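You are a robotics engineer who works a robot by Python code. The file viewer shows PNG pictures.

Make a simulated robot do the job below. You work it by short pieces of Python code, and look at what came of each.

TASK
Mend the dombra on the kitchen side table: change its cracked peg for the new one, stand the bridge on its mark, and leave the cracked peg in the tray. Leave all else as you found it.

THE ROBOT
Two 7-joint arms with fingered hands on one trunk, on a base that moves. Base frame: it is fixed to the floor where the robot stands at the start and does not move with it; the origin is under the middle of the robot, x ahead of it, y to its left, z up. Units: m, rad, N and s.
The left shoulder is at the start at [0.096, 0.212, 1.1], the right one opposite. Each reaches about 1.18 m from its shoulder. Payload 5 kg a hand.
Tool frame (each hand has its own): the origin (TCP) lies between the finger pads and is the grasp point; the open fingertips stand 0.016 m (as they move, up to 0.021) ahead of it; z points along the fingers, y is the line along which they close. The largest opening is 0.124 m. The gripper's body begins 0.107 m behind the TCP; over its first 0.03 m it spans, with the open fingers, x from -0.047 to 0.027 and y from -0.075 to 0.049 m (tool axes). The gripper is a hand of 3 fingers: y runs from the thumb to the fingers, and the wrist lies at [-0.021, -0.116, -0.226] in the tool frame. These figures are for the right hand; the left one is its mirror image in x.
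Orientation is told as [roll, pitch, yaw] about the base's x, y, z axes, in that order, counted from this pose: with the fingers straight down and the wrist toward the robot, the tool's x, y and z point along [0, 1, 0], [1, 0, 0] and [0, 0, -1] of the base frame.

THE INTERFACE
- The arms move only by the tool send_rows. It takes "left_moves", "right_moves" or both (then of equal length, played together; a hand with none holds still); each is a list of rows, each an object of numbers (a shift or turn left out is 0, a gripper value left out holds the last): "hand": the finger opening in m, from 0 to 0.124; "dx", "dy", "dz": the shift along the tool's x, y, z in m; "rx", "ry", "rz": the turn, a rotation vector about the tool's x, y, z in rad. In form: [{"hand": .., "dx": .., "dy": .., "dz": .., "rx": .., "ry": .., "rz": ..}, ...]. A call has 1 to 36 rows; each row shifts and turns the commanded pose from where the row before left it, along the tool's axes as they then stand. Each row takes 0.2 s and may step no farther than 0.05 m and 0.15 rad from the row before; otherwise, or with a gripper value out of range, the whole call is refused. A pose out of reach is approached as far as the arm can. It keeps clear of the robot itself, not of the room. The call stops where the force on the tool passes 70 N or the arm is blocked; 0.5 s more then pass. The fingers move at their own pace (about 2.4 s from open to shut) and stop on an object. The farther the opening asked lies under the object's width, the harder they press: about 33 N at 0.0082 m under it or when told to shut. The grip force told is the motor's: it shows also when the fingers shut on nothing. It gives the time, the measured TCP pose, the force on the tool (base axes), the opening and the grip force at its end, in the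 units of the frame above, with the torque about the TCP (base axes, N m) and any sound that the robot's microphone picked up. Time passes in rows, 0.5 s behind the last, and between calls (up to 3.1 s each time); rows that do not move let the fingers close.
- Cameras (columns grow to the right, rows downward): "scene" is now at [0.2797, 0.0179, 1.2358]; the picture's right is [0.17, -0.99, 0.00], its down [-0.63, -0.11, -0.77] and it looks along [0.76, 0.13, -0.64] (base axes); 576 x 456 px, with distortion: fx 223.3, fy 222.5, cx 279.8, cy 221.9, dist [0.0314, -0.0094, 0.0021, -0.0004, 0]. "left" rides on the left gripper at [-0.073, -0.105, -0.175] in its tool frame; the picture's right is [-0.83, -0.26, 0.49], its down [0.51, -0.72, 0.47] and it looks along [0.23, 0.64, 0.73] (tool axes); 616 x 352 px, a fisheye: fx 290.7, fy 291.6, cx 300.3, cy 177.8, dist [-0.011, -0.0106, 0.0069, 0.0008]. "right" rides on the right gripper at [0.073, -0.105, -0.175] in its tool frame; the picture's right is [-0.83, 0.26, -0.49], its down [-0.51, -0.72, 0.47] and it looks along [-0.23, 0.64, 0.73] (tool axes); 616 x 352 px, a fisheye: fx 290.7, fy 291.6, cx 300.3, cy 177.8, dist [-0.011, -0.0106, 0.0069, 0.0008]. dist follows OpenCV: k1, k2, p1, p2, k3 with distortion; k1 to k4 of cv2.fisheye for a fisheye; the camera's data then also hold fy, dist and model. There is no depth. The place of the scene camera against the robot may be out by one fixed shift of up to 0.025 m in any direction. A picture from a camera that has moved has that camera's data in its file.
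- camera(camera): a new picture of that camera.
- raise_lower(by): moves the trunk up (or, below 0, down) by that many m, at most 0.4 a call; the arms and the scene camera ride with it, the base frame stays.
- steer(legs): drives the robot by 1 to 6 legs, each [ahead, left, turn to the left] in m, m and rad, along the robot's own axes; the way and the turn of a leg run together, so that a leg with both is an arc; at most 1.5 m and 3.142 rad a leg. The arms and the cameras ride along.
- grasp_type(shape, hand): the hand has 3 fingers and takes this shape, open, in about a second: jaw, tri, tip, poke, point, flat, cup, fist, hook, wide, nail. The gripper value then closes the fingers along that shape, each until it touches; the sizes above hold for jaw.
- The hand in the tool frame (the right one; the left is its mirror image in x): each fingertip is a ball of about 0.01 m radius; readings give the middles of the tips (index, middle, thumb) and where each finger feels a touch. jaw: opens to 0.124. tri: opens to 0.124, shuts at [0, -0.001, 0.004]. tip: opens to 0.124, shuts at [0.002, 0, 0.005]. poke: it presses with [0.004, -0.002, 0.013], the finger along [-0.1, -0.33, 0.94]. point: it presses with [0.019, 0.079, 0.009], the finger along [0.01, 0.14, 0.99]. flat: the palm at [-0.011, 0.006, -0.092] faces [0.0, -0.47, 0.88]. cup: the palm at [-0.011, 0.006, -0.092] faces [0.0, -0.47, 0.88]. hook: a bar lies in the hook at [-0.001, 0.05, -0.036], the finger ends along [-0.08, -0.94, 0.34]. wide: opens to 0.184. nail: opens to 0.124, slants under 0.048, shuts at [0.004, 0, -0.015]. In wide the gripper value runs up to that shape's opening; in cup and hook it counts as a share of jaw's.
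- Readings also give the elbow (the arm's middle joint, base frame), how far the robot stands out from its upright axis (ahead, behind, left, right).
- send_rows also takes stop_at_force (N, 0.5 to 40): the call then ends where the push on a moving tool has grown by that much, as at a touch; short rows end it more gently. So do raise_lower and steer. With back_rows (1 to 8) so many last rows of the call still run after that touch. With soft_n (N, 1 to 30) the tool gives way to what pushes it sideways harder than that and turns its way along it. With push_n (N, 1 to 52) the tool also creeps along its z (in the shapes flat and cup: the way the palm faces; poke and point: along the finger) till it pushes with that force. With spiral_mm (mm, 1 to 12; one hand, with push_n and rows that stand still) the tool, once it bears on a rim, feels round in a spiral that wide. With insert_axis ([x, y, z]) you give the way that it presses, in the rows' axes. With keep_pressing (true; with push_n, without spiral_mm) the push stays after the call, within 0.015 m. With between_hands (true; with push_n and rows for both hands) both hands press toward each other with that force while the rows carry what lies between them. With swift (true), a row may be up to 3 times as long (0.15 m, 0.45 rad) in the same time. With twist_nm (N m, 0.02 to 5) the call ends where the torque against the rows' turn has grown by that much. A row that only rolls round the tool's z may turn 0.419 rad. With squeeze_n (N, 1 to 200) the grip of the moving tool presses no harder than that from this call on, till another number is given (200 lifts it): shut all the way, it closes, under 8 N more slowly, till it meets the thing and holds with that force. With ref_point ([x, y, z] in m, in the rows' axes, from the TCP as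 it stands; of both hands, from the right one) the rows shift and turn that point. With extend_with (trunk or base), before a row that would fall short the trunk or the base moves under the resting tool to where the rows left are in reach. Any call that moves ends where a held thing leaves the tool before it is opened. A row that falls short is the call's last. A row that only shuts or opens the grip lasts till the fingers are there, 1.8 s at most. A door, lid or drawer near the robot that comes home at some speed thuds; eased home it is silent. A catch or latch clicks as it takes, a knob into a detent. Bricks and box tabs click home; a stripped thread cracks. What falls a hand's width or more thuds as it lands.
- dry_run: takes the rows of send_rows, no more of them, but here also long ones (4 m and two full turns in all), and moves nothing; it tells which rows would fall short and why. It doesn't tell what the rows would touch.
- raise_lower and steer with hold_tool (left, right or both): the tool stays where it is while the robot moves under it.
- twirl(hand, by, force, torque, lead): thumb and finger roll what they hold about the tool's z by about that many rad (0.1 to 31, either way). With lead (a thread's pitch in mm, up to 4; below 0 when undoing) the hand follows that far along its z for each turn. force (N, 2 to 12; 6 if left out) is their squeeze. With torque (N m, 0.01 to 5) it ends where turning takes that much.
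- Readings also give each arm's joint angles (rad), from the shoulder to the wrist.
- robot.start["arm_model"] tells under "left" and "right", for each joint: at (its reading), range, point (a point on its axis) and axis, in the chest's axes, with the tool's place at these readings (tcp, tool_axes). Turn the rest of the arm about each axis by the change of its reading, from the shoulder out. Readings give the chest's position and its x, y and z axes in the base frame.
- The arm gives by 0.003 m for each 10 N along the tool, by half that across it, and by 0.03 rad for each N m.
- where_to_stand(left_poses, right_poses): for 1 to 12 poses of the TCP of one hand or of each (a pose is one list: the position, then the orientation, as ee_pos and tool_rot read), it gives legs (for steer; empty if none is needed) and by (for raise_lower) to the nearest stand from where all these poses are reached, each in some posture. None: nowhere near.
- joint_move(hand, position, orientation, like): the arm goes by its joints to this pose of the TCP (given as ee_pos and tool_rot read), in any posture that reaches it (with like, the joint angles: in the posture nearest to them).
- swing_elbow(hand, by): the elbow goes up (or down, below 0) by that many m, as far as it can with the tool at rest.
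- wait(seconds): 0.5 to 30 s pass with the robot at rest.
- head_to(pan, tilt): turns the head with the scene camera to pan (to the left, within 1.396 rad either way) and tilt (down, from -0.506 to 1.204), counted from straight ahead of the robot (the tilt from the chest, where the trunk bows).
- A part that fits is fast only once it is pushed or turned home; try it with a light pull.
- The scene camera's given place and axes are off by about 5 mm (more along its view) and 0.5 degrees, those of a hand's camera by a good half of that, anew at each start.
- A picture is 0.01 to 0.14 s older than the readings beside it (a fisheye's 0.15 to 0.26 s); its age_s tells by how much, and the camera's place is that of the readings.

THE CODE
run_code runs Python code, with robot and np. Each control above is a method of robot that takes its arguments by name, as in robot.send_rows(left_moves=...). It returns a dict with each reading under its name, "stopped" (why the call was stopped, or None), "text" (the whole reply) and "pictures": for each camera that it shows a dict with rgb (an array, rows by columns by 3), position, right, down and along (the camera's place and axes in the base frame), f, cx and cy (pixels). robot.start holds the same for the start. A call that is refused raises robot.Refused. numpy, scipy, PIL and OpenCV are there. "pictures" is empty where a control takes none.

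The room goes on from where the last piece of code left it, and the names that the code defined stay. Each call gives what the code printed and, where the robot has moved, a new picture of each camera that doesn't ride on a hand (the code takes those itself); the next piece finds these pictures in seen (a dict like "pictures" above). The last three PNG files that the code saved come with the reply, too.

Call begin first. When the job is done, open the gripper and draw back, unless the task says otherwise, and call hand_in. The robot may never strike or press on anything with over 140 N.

Request:
begin()

```text
The code runs in /workdir/runs/start0.
time_s: 0.0
left_ee_pos: [0.6925, 0.4992, 1.0322]
left_tool_rot: [0.0, 0.001, 0.001]
left_force: [-0.9, 0.7, 0.1]
left_wrist_torque: [-0.03, 0.02, 0.04]
left_width: 0.1239
left_gripper_force: 0.0
left_shape: jaw
left_fingertips: [[-0.0091, 0.071, 0.0042], [0.0153, 0.0705, 0.0047], [0.0, -0.0716, 0.002]]
left_joint angles: [1.34, 1.03, -0.024, 1.908, 1.072, -1.794, 0.307]
left_elbow: [0.2862, 0.6205, 0.9345]
right_ee_pos: [0.6753, -0.159, 1.0839]
right_tool_rot: [-0.001, -0.001, 0.001]
right_force: [-0.2, -0.3, -0.2]
right_wrist_torque: [0.02, 0.04, 0.01]
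right_width: 0.1237
right_gripper_force: 0.0
right_shape: jaw
right_fingertips: [[0.0093, 0.0713, 0.0037], [-0.0156, 0.0726, 0.0048], [-0.0008, -0.0725, 0.0013]]
right_joint angles: [1.915, 0.714, -0.705, 2.131, 1.058, -2.011, 1.004]
right_elbow: [0.4647, -0.5082, 1.0252]
trunk travel left (down, up): [-0.289, 0.274]
robot x, y, heading: [0.001, -0.0014, -0.002]
stands out: [0.788, 0.295, 0.712, 0.6]
chest position: [0.0795, -0.0001, 1.1114]
chest axes: [[0.8144, 0.0, -0.5803], [0.0, 1.0, 0.0], [0.5803, 0.0, 0.8144]]
head pan, tilt: [0.168, 0.691]
at 0 s; pictures: scene
```

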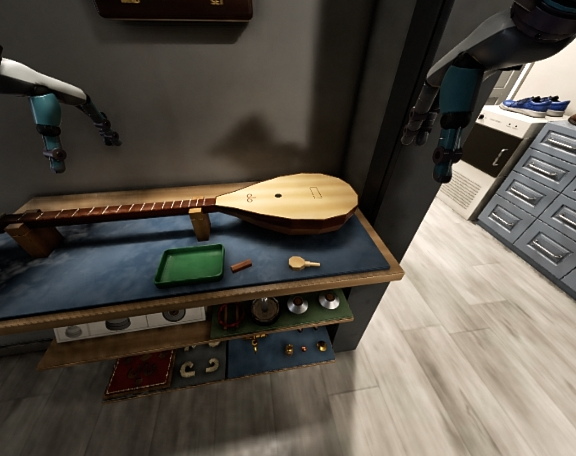

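```python
import json
from PIL import Image
print(robot.start.keys())
print(robot.start['text'] if 'text' in robot.start else '')
print(robot.start['arm_model'])
def save(p,name,scale=1,crop=None):
    im=Image.fromarray(np.asarray(p['rgb']).astype('uint8'))
    if crop: im=im.crop(crop)
    if scale!=1: im=im.resize((int(im.width*scale),int(im.height*scale)),Image.LANCZOS)
    im.save(name)
s0=robot.start['pictures']['scene']
print({k:v for k,v in s0.items() if k!='rgb'})
save(s0,'s.png',2.5)
l=robot.camera(camera='left'); print(l['text'])
r=robot.camera(camera='right')
save(l['pictures']['left'],'l.png',2); save(r['pictures']['right'],'r.png',2)
print({k:v for k,v in l['pictures']['left'].items() if k!='rgb'})
```

```text
dict_keys(['stopped', 'text', 'time_s', 'left_ee_pos', 'left_tool_rot', 'left_force', 'left_wrist_torque', 'left_width', 'left_gripper_force', 'left_shape', 'left_fingertips', 'left_joint angles', 'left_elbow', 'right_ee_pos', 'right_tool_rot', 'right_force', 'right_wrist_torque', 'right_width', 'right_gripper_force', 'right_shape', 'right_fingertips', 'right_joint angles', 'right_elbow', 'trunk travel left (down, up)', 'robot x, y, heading', 'stands out', 'chest position', 'chest axes', 'head pan, tilt', 'pictures', 'arm_model'])
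time_s: 0.0
left_ee_pos: [0.6925, 0.4992, 1.0322]
left_tool_rot: [0.0, 0.001, 0.001]
left_force: [-0.9, 0.7, 0.1]
left_wrist_torque: [-0.03, 0.02, 0.04]
left_width: 0.1239
left_gripper_force: 0.0
left_shape: jaw
left_fingertips: [[-0.0091, 0.071, 0.0042], [0.0153, 0.0705, 0.0047], [0.0, -0.0716, 0.002]]
left_joint angles: [1.34, 1.03, -0.024, 1.908, 1.072, -1.794, 0.307]
left_elbow: [0.2862, 0.6205, 0.9345]
right_ee_pos: [0.6753, -0.159, 1.0839]
right_tool_rot: [-0.001, -0.001, 0.001]
right_force: [-0.2, -0.3, -0.2]
right_wrist_torque: [0.02, 0.04, 0.01]
right_width: 0.1237
right_gripper_force: 0.0
right_shape: jaw
right_fingertips: [[0.0093, 0.0713, 0.0037], [-0.0156, 0.0726, 0.0048], [-0.0008, -0.0725, 0.0013]]
right_joint angles: [1.915, 0.714, -0.705, 2.131, 1.058, -2.011, 1.004]
right_elbow: [0.4647, -0.5082, 1.0252]
trunk travel left (down, up): [-0.289, 0.274]
robot x, y, heading: [0.001, -0.0014, -0.002]
stands out: [0.788, 0.295, 0.712, 0.6]
chest position: [0.0795, -0.0001, 1.1114]
chest axes: [[0.8144, 0.0, -0.5803], [0.0, 1.0, 0.0], [0.5803, 0.0, 0.8144]]
head pan, tilt: [0.168, 0.691]
{'left': {'at': [1.33971, 1.0294, -0.02443, 1.90695, 1.07128, -1.7935, 0.307], 'range': [[-1.15192, 2.96706], [-0.40143, 2.56563], [-2.56563, 2.56563], [0.03491, 2.51327], [-2.86234, 2.86234], [-2.00713, 2.00713], [-3.00197, 3.00197]], 'point': [[0.02, 0.1279, 0.0], [0.02, 0.2117, 0.0], [0.092, 0.3347, -0.0169], [0.269, 0.6212, -0.0217], [0.2988, 0.6085, 0.1205], [0.3198, 0.5201, 0.4067], [0.3722, 0.5201, 0.3901]], 'axis': [[0.0, -1.0, 0.0], [0.229, 0.0, 0.9734], [-0.5017, -0.857, 0.118], [0.8283, -0.5152, -0.22], [-0.0699, 0.2946, -0.9531], [-0.0911, -0.9533, -0.2879], [-0.9534, 0.0, 0.3016]], 'slides': [False, False, False, False, False, False, False], 'tcp': [0.5449, 0.4987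, 0.2901], 'tool_axes': [[0.0, 1.0, -0.0002], [0.8147, 0.0002, 0.5799], [0.5799, -0.0002, -0.8147]]}, 'right': {'at': [1.9141, 0.71332, -0.70441, 2.13175, 1.05802, -2.00992, 1.00269], 'range': [[-1.15192, 2.96706], [-0.40143, 2.56563], [-2.56563, 2.56563], [0.03491, 2.51327], [-2.86234, 2.86234], [-2.00713, 2.00713], [-3.00197, 3.00197]], 'point': [[0.02, -0.128, 0.0], [0.02, -0.2117, 0.0], [0.1222, -0.3057, 0.0365], [0.3657, -0.5072, 0.1527], [0.3536, -0.41, 0.2606], [0.2761, -0.1809, 0.4387], [0.3285, -0.1809, 0.4221]], 'axis': [[0.0, -1.0, 0.0], [0.3367, 0.0, -0.9416], [0.712, -0.6544, 0.2546], [-0.6876, -0.5762, 0.4418], [-0.2582, 0.7628, 0.5929], [0.2541, -0.5385, 0.8034], [0.9534, -0.0002, -0.3017]], 'slides': [False, False, False, False, False, False, False], 'tcp': [0.5012, -0.1596, 0.3221], 'tool_axes': [[0.0004, 1.0, 0.0005], [0.8147, -0.0006, 0.5798], [0.5798, 0.0002, -0.8147]]}}
{'position': array([0.2797, 0.0179, 1.2358]), 'right': array([ 0.1668, -0.986 ,  0.    ]), 'down': array([-0.6284, -0.1063, -0.7706]), 'along': array([ 0.7598,  0.1285, -0.6373]), 'f': 223.3, 'cx': 279.8, 'cy': 221.9, 'fy': 222.5, 'dist': array([ 0.0314, -0.0094,  0.0021, -0.0004,  0.    ]), 'model': 'radial', 'age_s': 0.026}
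taken
{'position': array([0.5866, 0.4266, 1.2064]), 'right': array([-0.2613, -0.8301, -0.4927]), 'down': array([-0.7208,  0.5074, -0.4724]), 'along': array([ 0.6421,  0.2316, -0.7309]), 'f': 290.7, 'cx': 300.3, 'cy': 177.8, 'fy': 291.6, 'dist': array([-0.011 , -0.0106,  0.0069,  0.0008]), 'model': 'fisheye', 'age_s': 0.205}
at 0 s; pictures: s.png, l.png, r.png
```

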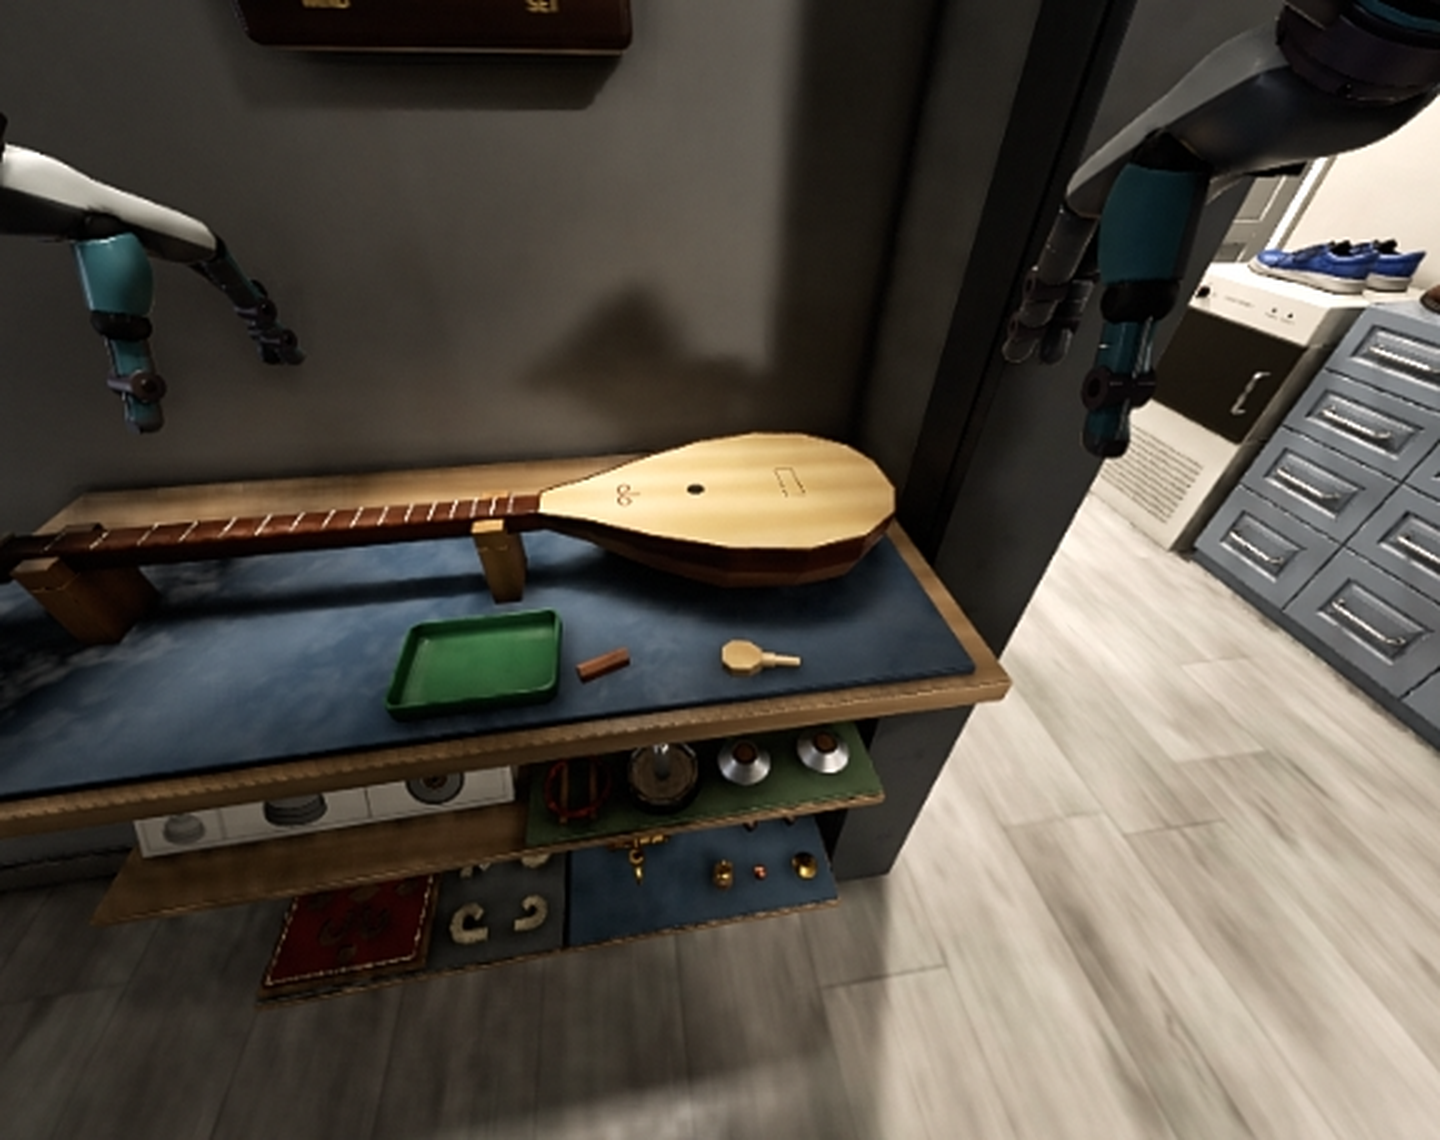

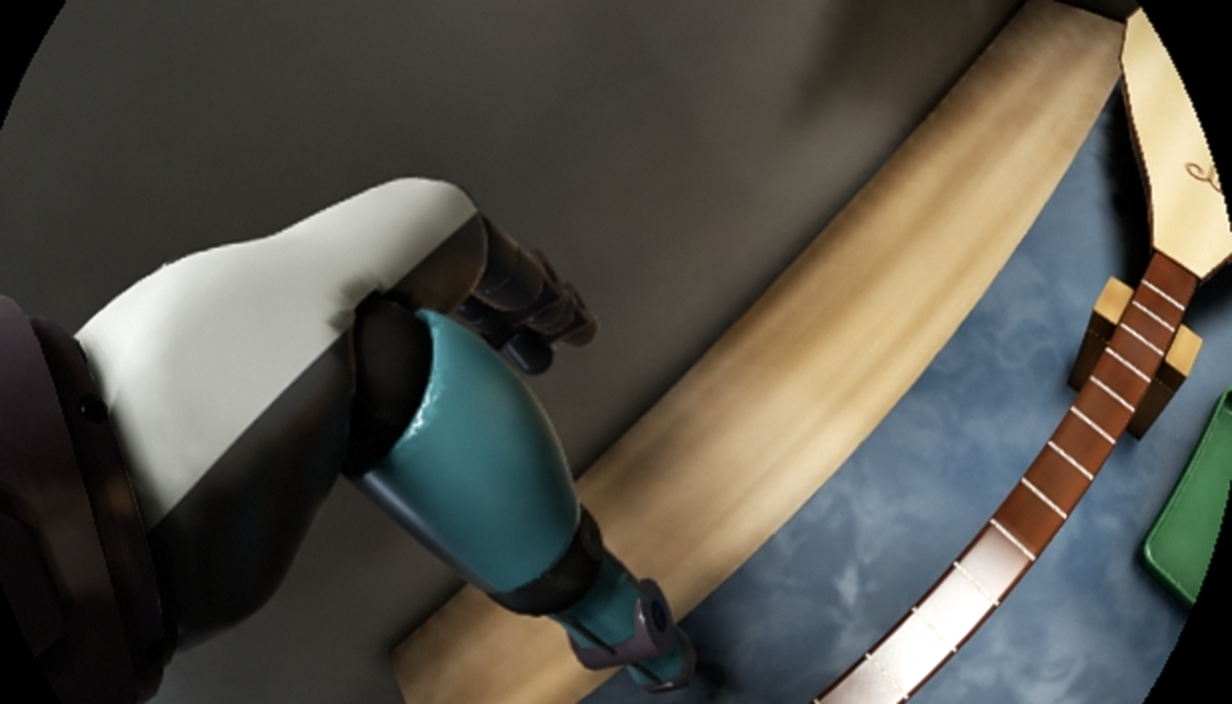

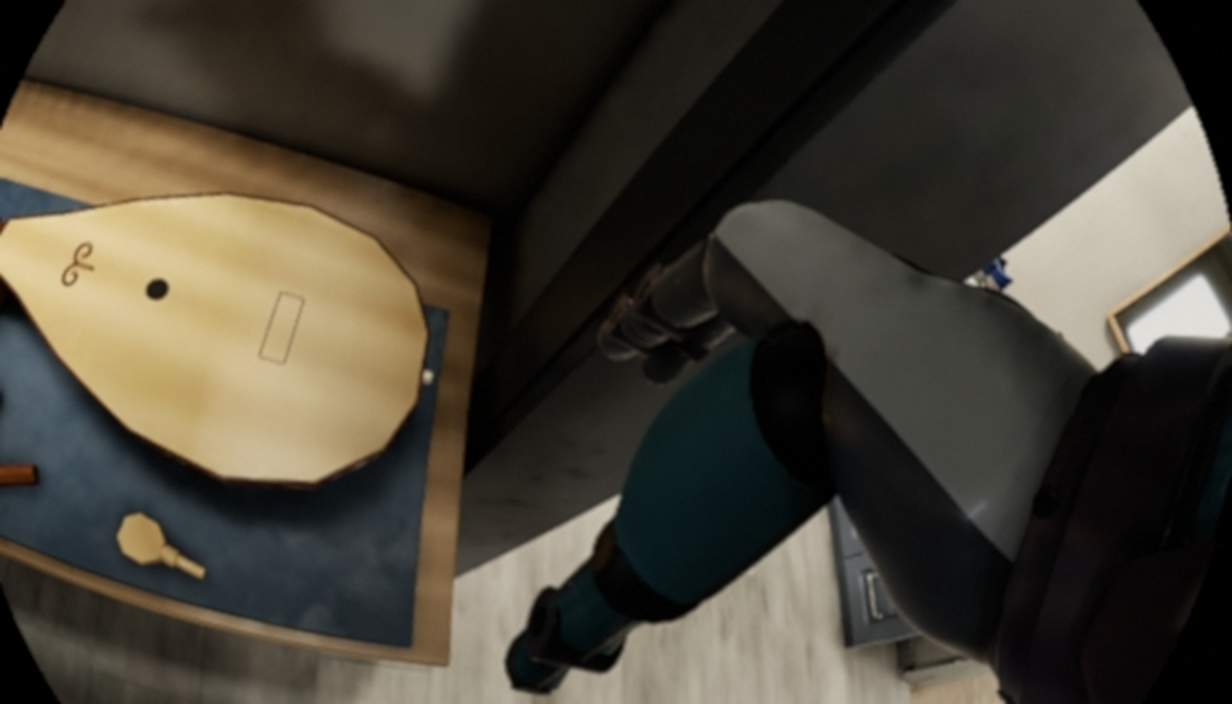

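```python
import cv2
from scipy.spatial.transform import Rotation as Rot
R0=np.array([[0,1,0],[1,0,0],[0,0,-1.]]).T  # columns tool axes
def rpy2R(rpy): return Rot.from_euler('xyz',rpy).as_matrix()@R0
def R2rpy(R): return Rot.from_matrix(R@R0.T).as_euler('xyz')
def Kd(p): return np.array([[p['f'],0,p['cx']],[0,p.get('fy',p['f']),p['cy']],[0,0,1.]]), np.array(p['dist'],float)
def camR(p):
    M=np.array([p['right'],p['down'],p['along']],float).T
    U,S,Vt=np.linalg.svd(M); return U@Vt
def ray(p,u,v):
    K,d=Kd(p); pt=np.array([[[u,v]]],float)
    if p['model']=='fisheye': n=cv2.fisheye.undistortPoints(pt,K,d.reshape(4,1))[0,0]
    else: n=cv2.undistortPointsIter(pt,K,d,None,None,(cv2.TERM_CRITERIA_COUNT,50,1e-9))[0,0]
    w=camR(p)@np.array([n[0],n[1],1.]); return np.array(p['position'],float), w/np.linalg.norm(w)
def proj(p,X):
    K,d=Kd(p); X=np.atleast_2d(np.array(X,float)); c=(X-np.array(p['position']))@camR(p)
    if p['model']=='fisheye':
        r=np.hypot(c[:,0],c[:,1]); th=np.arctan2(r,c[:,2]); td=th*(1+d[0]*th**2+d[1]*th**4+d[2]*th**6+d[3]*th**8)
        s=td/np.maximum(r,1e-12); return np.stack([K[0,0]*c[:,0]*s+K[0,2],K[1,1]*c[:,1]*s+K[1,2]],1)
    return cv2.projectPoints(c.reshape(-1,1,3),np.zeros(3),np.zeros(3),K,d)[0].reshape(-1,2)
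def onz(p,u,v,z):
    o,w=ray(p,u,v); return o+w*(z-o[2])/w[2]
def tri(obs):
    A=np.zeros((3,3));b=np.zeros(3);rs=[]
    for p,u,v in obs:
        o,w=ray(p,u,v);M=np.eye(3)-np.outer(w,w);A+=M;b+=M@o;rs.append((o,M))
    X=np.linalg.solve(A,b); return X,[round(float(np.linalg.norm(M@(X-o))),4) for o,M in rs]
np.set_printoptions(precision=4,suppress=True)
L0=l['pictures']['left'];Rr0=r['pictures']['right']
print('hole',tri([(s0,695/2.5,489/2.5),(Rr0,157/2,289/2)]))
print('peg head',tri([(s0,742/2.5,656/2.5),(Rr0,140/2,538/2)]))
print('peg tip',tri([(s0,800/2.5,661/2.5),(Rr0,203/2,573/2)]))
print('mark',tri([(s0,790/2.5,482/2.5),(Rr0,282/2,328/2)]))
print('table corner',tri([(s0,1008/2.5,683/2.5),(Rr0,448/2,664/2)]))
o=robot.head_to(pan=0.85,tilt=0.65); print(o['text'])
s1=robot.camera(camera='scene')['pictures']['scene']; save(s1,'s.png',2.5)
```

```text
hole (array([0.7031, 0.0907, 0.9554]), [0.0039, 0.0039])
peg head (array([0.5838, 0.0324, 0.8758]), [0.0015, 0.0015])
peg tip (array([ 0.5889, -0.015 ,  0.8733]), [0.0013, 0.0013])
mark (array([0.7268, 0.0066, 0.9583]), [0.0027, 0.0027])
table corner (array([ 0.6149, -0.1885,  0.8511]), [0.0004, 0.0004])
time_s: 1.4
left_ee_pos: [0.6925, 0.4992, 1.0322]
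left_tool_rot: [0.0, 0.001, 0.001]
left_force: [-0.2, -0.2, -0.1]
left_wrist_torque: [0.0, -0.01, -0.01]
left_width: 0.1239
left_gripper_force: 0.1
left_shape: jaw
left_fingertips: [[-0.0091, 0.071, 0.0042], [0.0153, 0.0705, 0.0047], [0.0, -0.0716, 0.002]]
left_joint angles: [1.34, 1.03, -0.024, 1.908, 1.072, -1.794, 0.307]
left_elbow: [0.2862, 0.6205, 0.9345]
right_ee_pos: [0.6753, -0.159, 1.0839]
right_tool_rot: [-0.001, -0.001, 0.001]
right_force: [-0.3, 0.7, 0.4]
right_wrist_torque: [-0.02, 0.02, -0.03]
right_width: 0.1237
right_gripper_force: 0.0
right_shape: jaw
right_fingertips: [[0.0093, 0.0713, 0.0037], [-0.0156, 0.0726, 0.0048], [-0.0008, -0.0725, 0.0013]]
right_joint angles: [1.915, 0.714, -0.705, 2.131, 1.058, -2.011, 1.004]
right_elbow: [0.4647, -0.5082, 1.0252]
trunk travel left (down, up): [-0.289, 0.274]
robot x, y, heading: [0.001, -0.0014, -0.002]
stands out: [0.788, 0.295, 0.712, 0.6]
chest position: [0.0795, -0.0001, 1.1114]
chest axes: [[0.8144, 0.0, -0.5803], [0.0, 1.0, 0.0], [0.5803, 0.0, 0.8144]]
head pan, tilt: [0.852, 0.648]
at 1 s; pictures: scene, s.png
```

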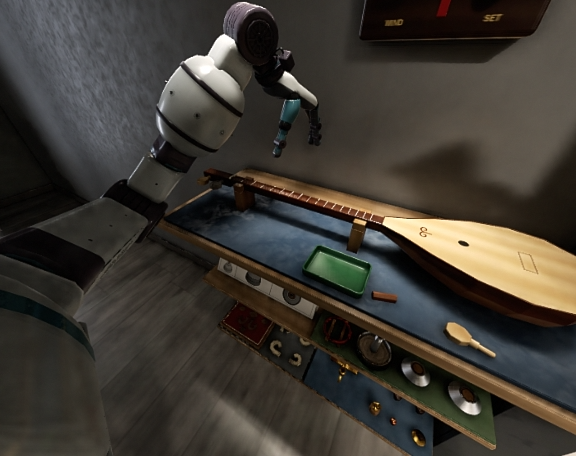

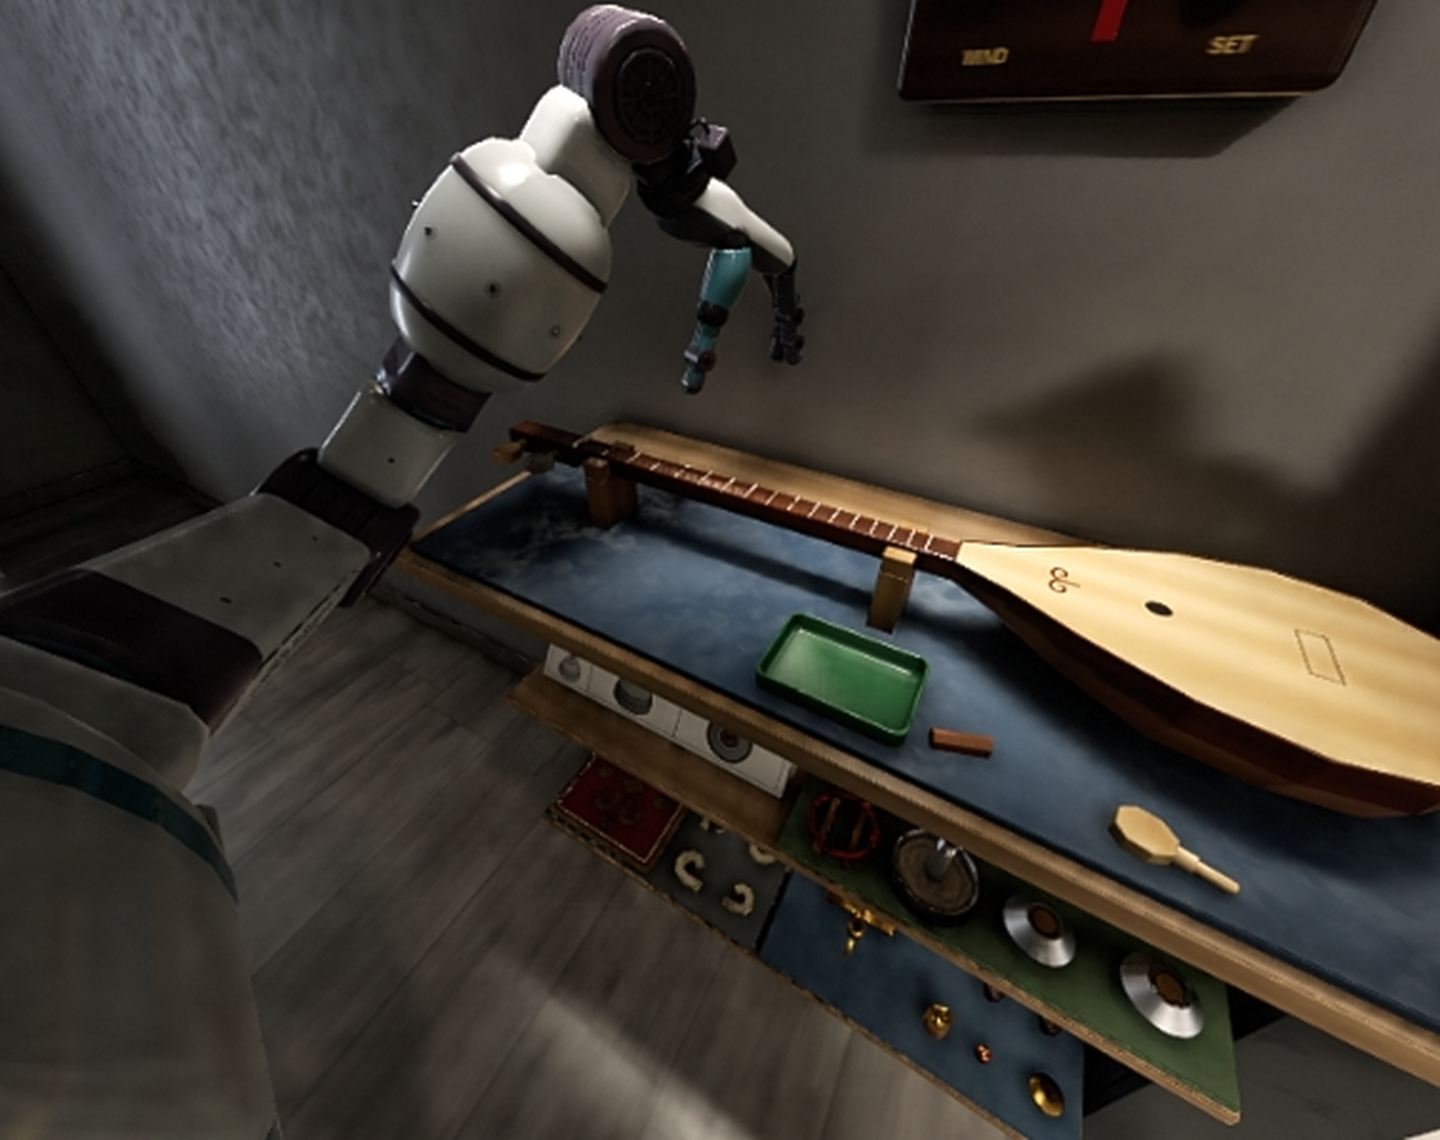

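```python
save(s1,'s.png',10,(180,155,280,225))
for n,(u,v) in dict(peg1=(505/2.5,454/2.5),peg2=(541/2.5,464/2.5),headend=(520/2.5,426/2.5),nut=(620/2.5,450/2.5),heel=(962/2.5,550/2.5)).items():
    print(n,onz(s1,u,v,0.945))
for n,(u,v) in dict(fl=(395/2.5,553/2.5),bl=(615/2.5,422/2.5)).items():
    print(n,onz(s1,u,v,0.855))
for n,(u,v) in dict(fr=(1008/2.5,683/2.5),f2=(0,818/2.5),bl=(85/2.5,494/2.5),tray=(475/2.5,665/2.5),bridge=(603/2.5,663/2.5)).items():
    print(n,onz(s0,u,v,0.855))
print('heel',tri([(s0,541/2.5,503/2.5),(s1,962/2.5,550/2.5),(L0,1178/2,264/2)]))
print('hole',tri([(s0,695/2.5,489/2.5),(s1,1159/2.5,608/2.5),(Rr0,157/2,289/2)]))
```

```text
peg1 [0.4627 0.6684 0.945 ]
peg2 [0.4818 0.6196 0.945 ]
headend [0.5116 0.728  0.945 ]
nut [0.5679 0.5905 0.945 ]
heel [0.6828 0.2292 0.945 ]
fl [0.3235 0.6975 0.855 ]
bl [0.719  0.8361 0.855 ]
fr [ 0.6115 -0.186   0.855 ]
f2 [0.3837 0.5107 0.855 ]
bl [0.7265 0.8433 0.855 ]
tray [0.5548 0.26   0.855 ]
bridge [0.5746 0.1524 0.855 ]
heel (array([0.6533, 0.2183, 0.9652]), [0.003, 0.0009, 0.0036])
hole (array([0.7033, 0.0912, 0.9565]), [0.0029, 0.0022, 0.0049])
at 1 s; pictures: s.png
```

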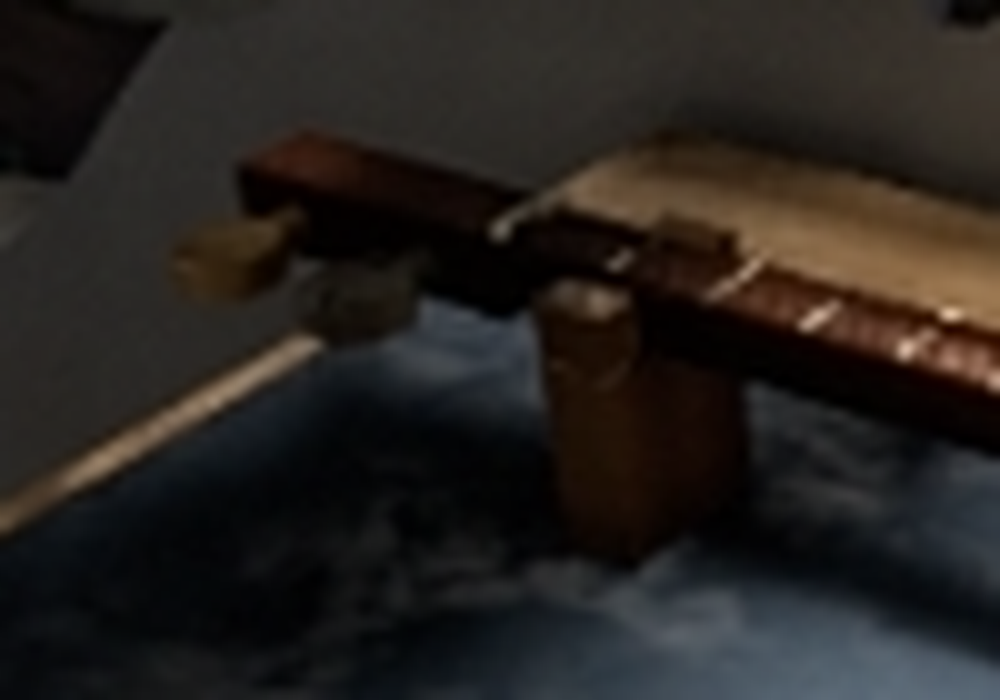

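```python
ST={'last':o}
def upd(o):
    if o is not None and 'left_ee_pos' in o: ST['last']=o
    return o
def pose(h,o=None):
    o=o or ST['last']; return np.array(o[h+'_ee_pos'],float), rpy2R(o[h+'_tool_rot'])
def brief(o,h):
    extra=[ln for ln in o['text'].split('\n') if not any(ln.startswith(k) for k in ['left_','right_','time_s','trunk travel','robot x','stands out','chest','head pan']) or 'touch' in ln]
    print(h,'pos',o[h+'_ee_pos'],'rot',o[h+'_tool_rot'],'F',o[h+'_force'],'T',o[h+'_wrist_torque'],'w',o[h+'_width'],'gf',o[h+'_gripper_force'],'stop',o['stopped'],extra)
def mkrows(p0,Ra,p1,Rb,step=0.03,rstep=0.12,hand=None,n=None):
    p0=np.array(p0,float);p1=np.array(p1,float)
    rv=Rot.from_matrix(Ra.T@Rb).as_rotvec()
    if n is None: n=max(1,int(np.ceil(np.linalg.norm(p1-p0)/step)),int(np.ceil(np.linalg.norm(rv)/rstep)))
    rows=[];Rc=Ra.copy()
    for i in range(n):
        d=Rc.T@((p1-p0)/n); rr=rv/n
        row=dict(dx=float(d[0]),dy=float(d[1]),dz=float(d[2]),rx=float(rr[0]),ry=float(rr[1]),rz=float(rr[2]))
        if hand is not None: row['hand']=float(hand)
        rows.append(row); Rc=Rc@Rot.from_rotvec(rr).as_matrix()
    return rows
def go(h,p1=None,Rb=None,step=0.03,rstep=0.12,hand=None,quiet=False,**kw):
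    p0,Ra=pose(h)
    if p1 is None: p1=p0
    if Rb is None: Rb=Ra
    rows=mkrows(p0,Ra,p1,Rb,step,rstep,hand)
    for i in range(0,len(rows),36):
        o=upd(robot.send_rows(**{h+'_moves':rows[i:i+36]},**kw))
        if o['stopped']: break
    if not quiet: brief(o,h)
    return o
def dry(h,p1,Rb=None,step=0.03,rstep=0.12):
    p0,Ra=pose(h)
    if Rb is None: Rb=Ra
    rows=mkrows(p0,Ra,p1,Rb,step,rstep)
    if len(rows)>36: rows=mkrows(p0,Ra,p1,Rb,n=36)
    o=robot.dry_run(**{h+'_moves':rows}); print(o['text']); return o
def cam(c,name=None,scale=2,crop=None,gamma=None):
    p=robot.camera(camera=c)['pictures'][c]
    if name: show(p,name,scale,crop,gamma)
    return p
def show(p,name,scale=2,crop=None,gamma=None,pts=None):
    a=np.asarray(p['rgb']).astype(float)
    if gamma: a=255*(a/255)**gamma
    im=Image.fromarray(a.clip(0,255).astype('uint8'))
    x0=y0=0
    if crop: im=im.crop(crop); x0,y0=crop[:2]
    im=im.resize((int(im.width*scale),int(im.height*scale)),Image.BICUBIC)
    if pts is not None:
        from PIL import ImageDraw
        d=ImageDraw.Draw(im)
        for u,v in proj(p,pts):
            U,V=(u+0.5-x0)*scale,(v+0.5-y0)*scale; d.ellipse([U-2,V-2,U+2,V+2],fill=(0,255,0))
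    im.save(name)
Rt=rpy2R([0,0,0.315])
dry('left',[0.50,0.80,1.12],Rt)
go('left',[0.66,0.52,1.12]);go('left',[0.50,0.80,1.12],Rt)
robot.wait(seconds=0.5)
L1=cam('left','l.png',2,gamma=0.7)
```

```text
every row is in reach
left fingertips at the last pose, as now bent (base frame): [[0.57, 0.813, 1.115], [0.562, 0.837, 1.114], [0.431, 0.778, 1.117]]
left pos [0.6598, 0.5189, 1.1169] rot [0.0, 0.002, 0.001] F [-0.6, 0.1, -0.1] T [-0.02, 0.01, -0.05] w 0.1239 gf 0.0 stop None ["left joints allow a turn about the tool's z of: [1.745, -0.873]"]
left pos [0.498, 0.7998, 1.1249] rot [0.002, 0.001, 0.311] F [0.0, -0.3, 0.4] T [0.02, 0.04, 0.02] w 0.1239 gf 0.1 stop None ["left joints allow a turn about the tool's z of: [2.094, -0.873]"]
at 6 s; pictures: scene, l.png
```

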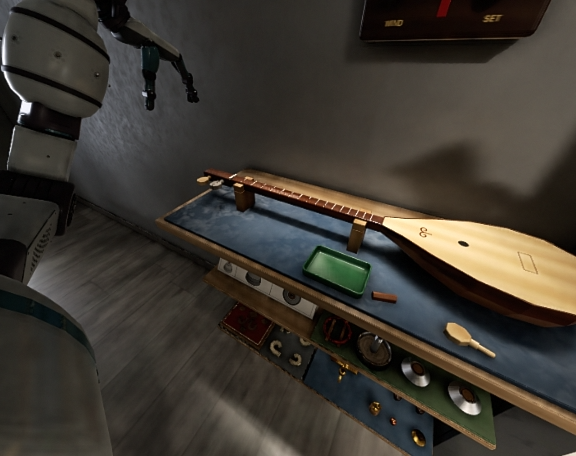

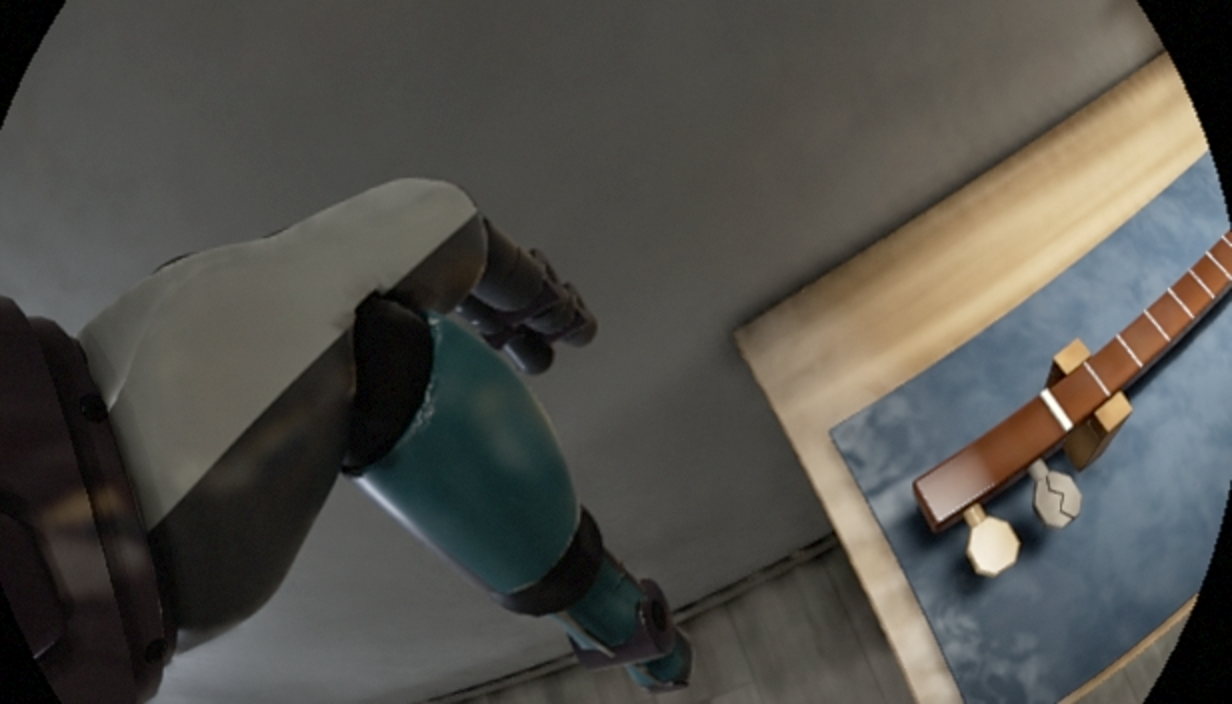

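```python
s2=seen['scene']
print('crk',tri([(s2,216,184),(L1,1057/2,500/2)]))
print('good',tri([(s2,202.5,180),(L1,993/2,546/2)]))
go('left',[0.40,0.73,1.04],Rt)
robot.wait(seconds=0.5)
L2=cam('left','l.png',2,gamma=0.8)
go('left',[0.44,0.66,1.04],Rt)
robot.wait(seconds=0.5)
L3=cam('left','l2.png',2,gamma=0.8)
```

```text
crk (array([0.4795, 0.6019, 0.9609]), [0.0058, 0.0058])
good (array([0.4638, 0.6461, 0.9613]), [0.0069, 0.0069])
left pos [0.4023, 0.731, 1.0374] rot [0.002, -0.005, 0.319] F [-0.6, 0.4, 0.6] T [0.01, 0.0, 0.03] w 0.1239 gf 0.1 stop None ["left joints allow a turn about the tool's z of: [1.571, -1.396]"]
left pos [0.4397, 0.6614, 1.0421] rot [0.002, -0.001, 0.318] F [0.4, 0.0, 0.3] T [0.02, -0.03, 0.03] w 0.1239 gf 0.1 stop None ["left joints allow a turn about the tool's z of: [1.745, -0.873]"]
at 10 s; pictures: scene, l.png, l2.png
```

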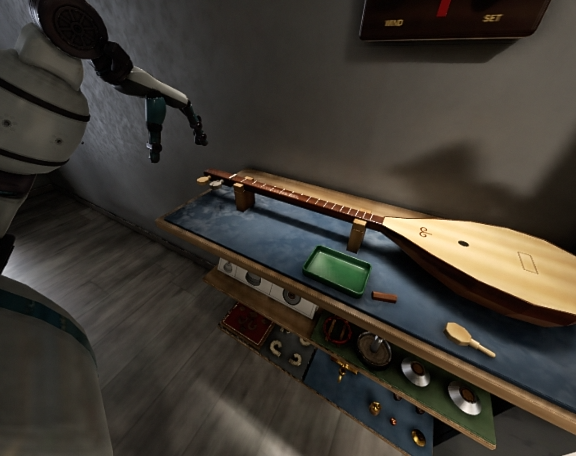

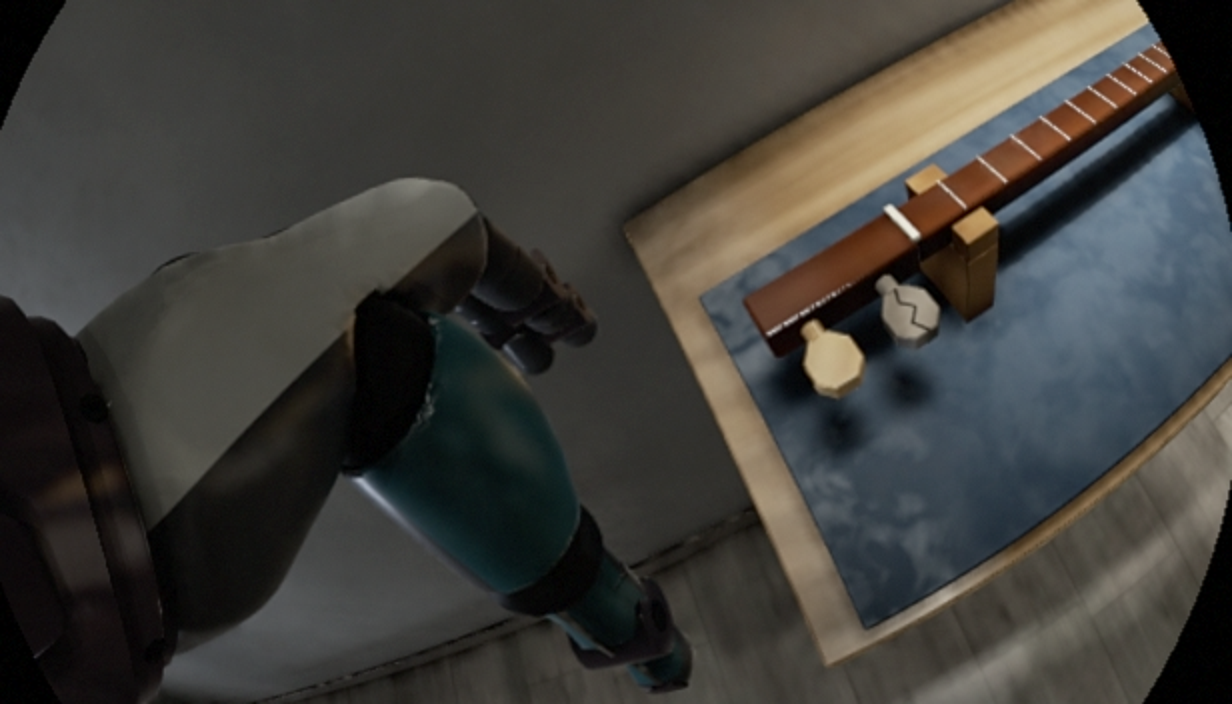

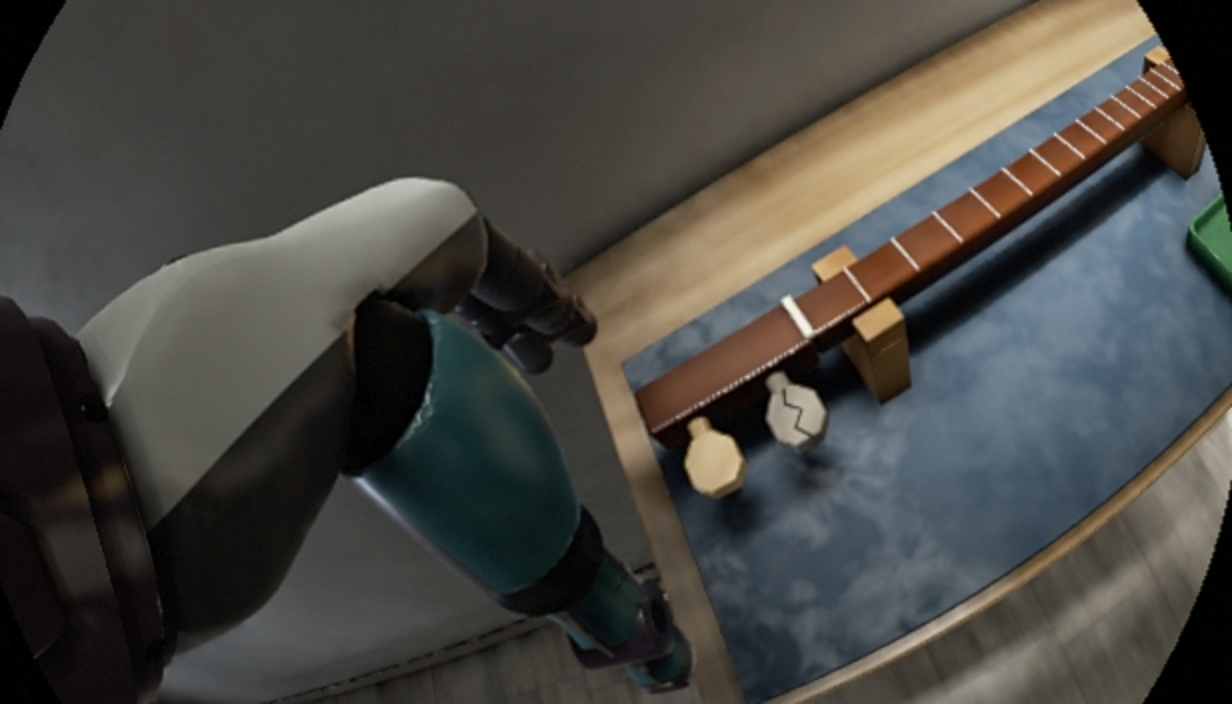

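```python
show(L1,'a.png',8,(445,160,585,300),0.7)
show(L2,'b.png',8,(365,75,505,215),0.7)
show(L3,'c.png',8,(315,115,455,255),0.7)
```

```text
at 10 s; pictures: a.png, b.png, c.png
```

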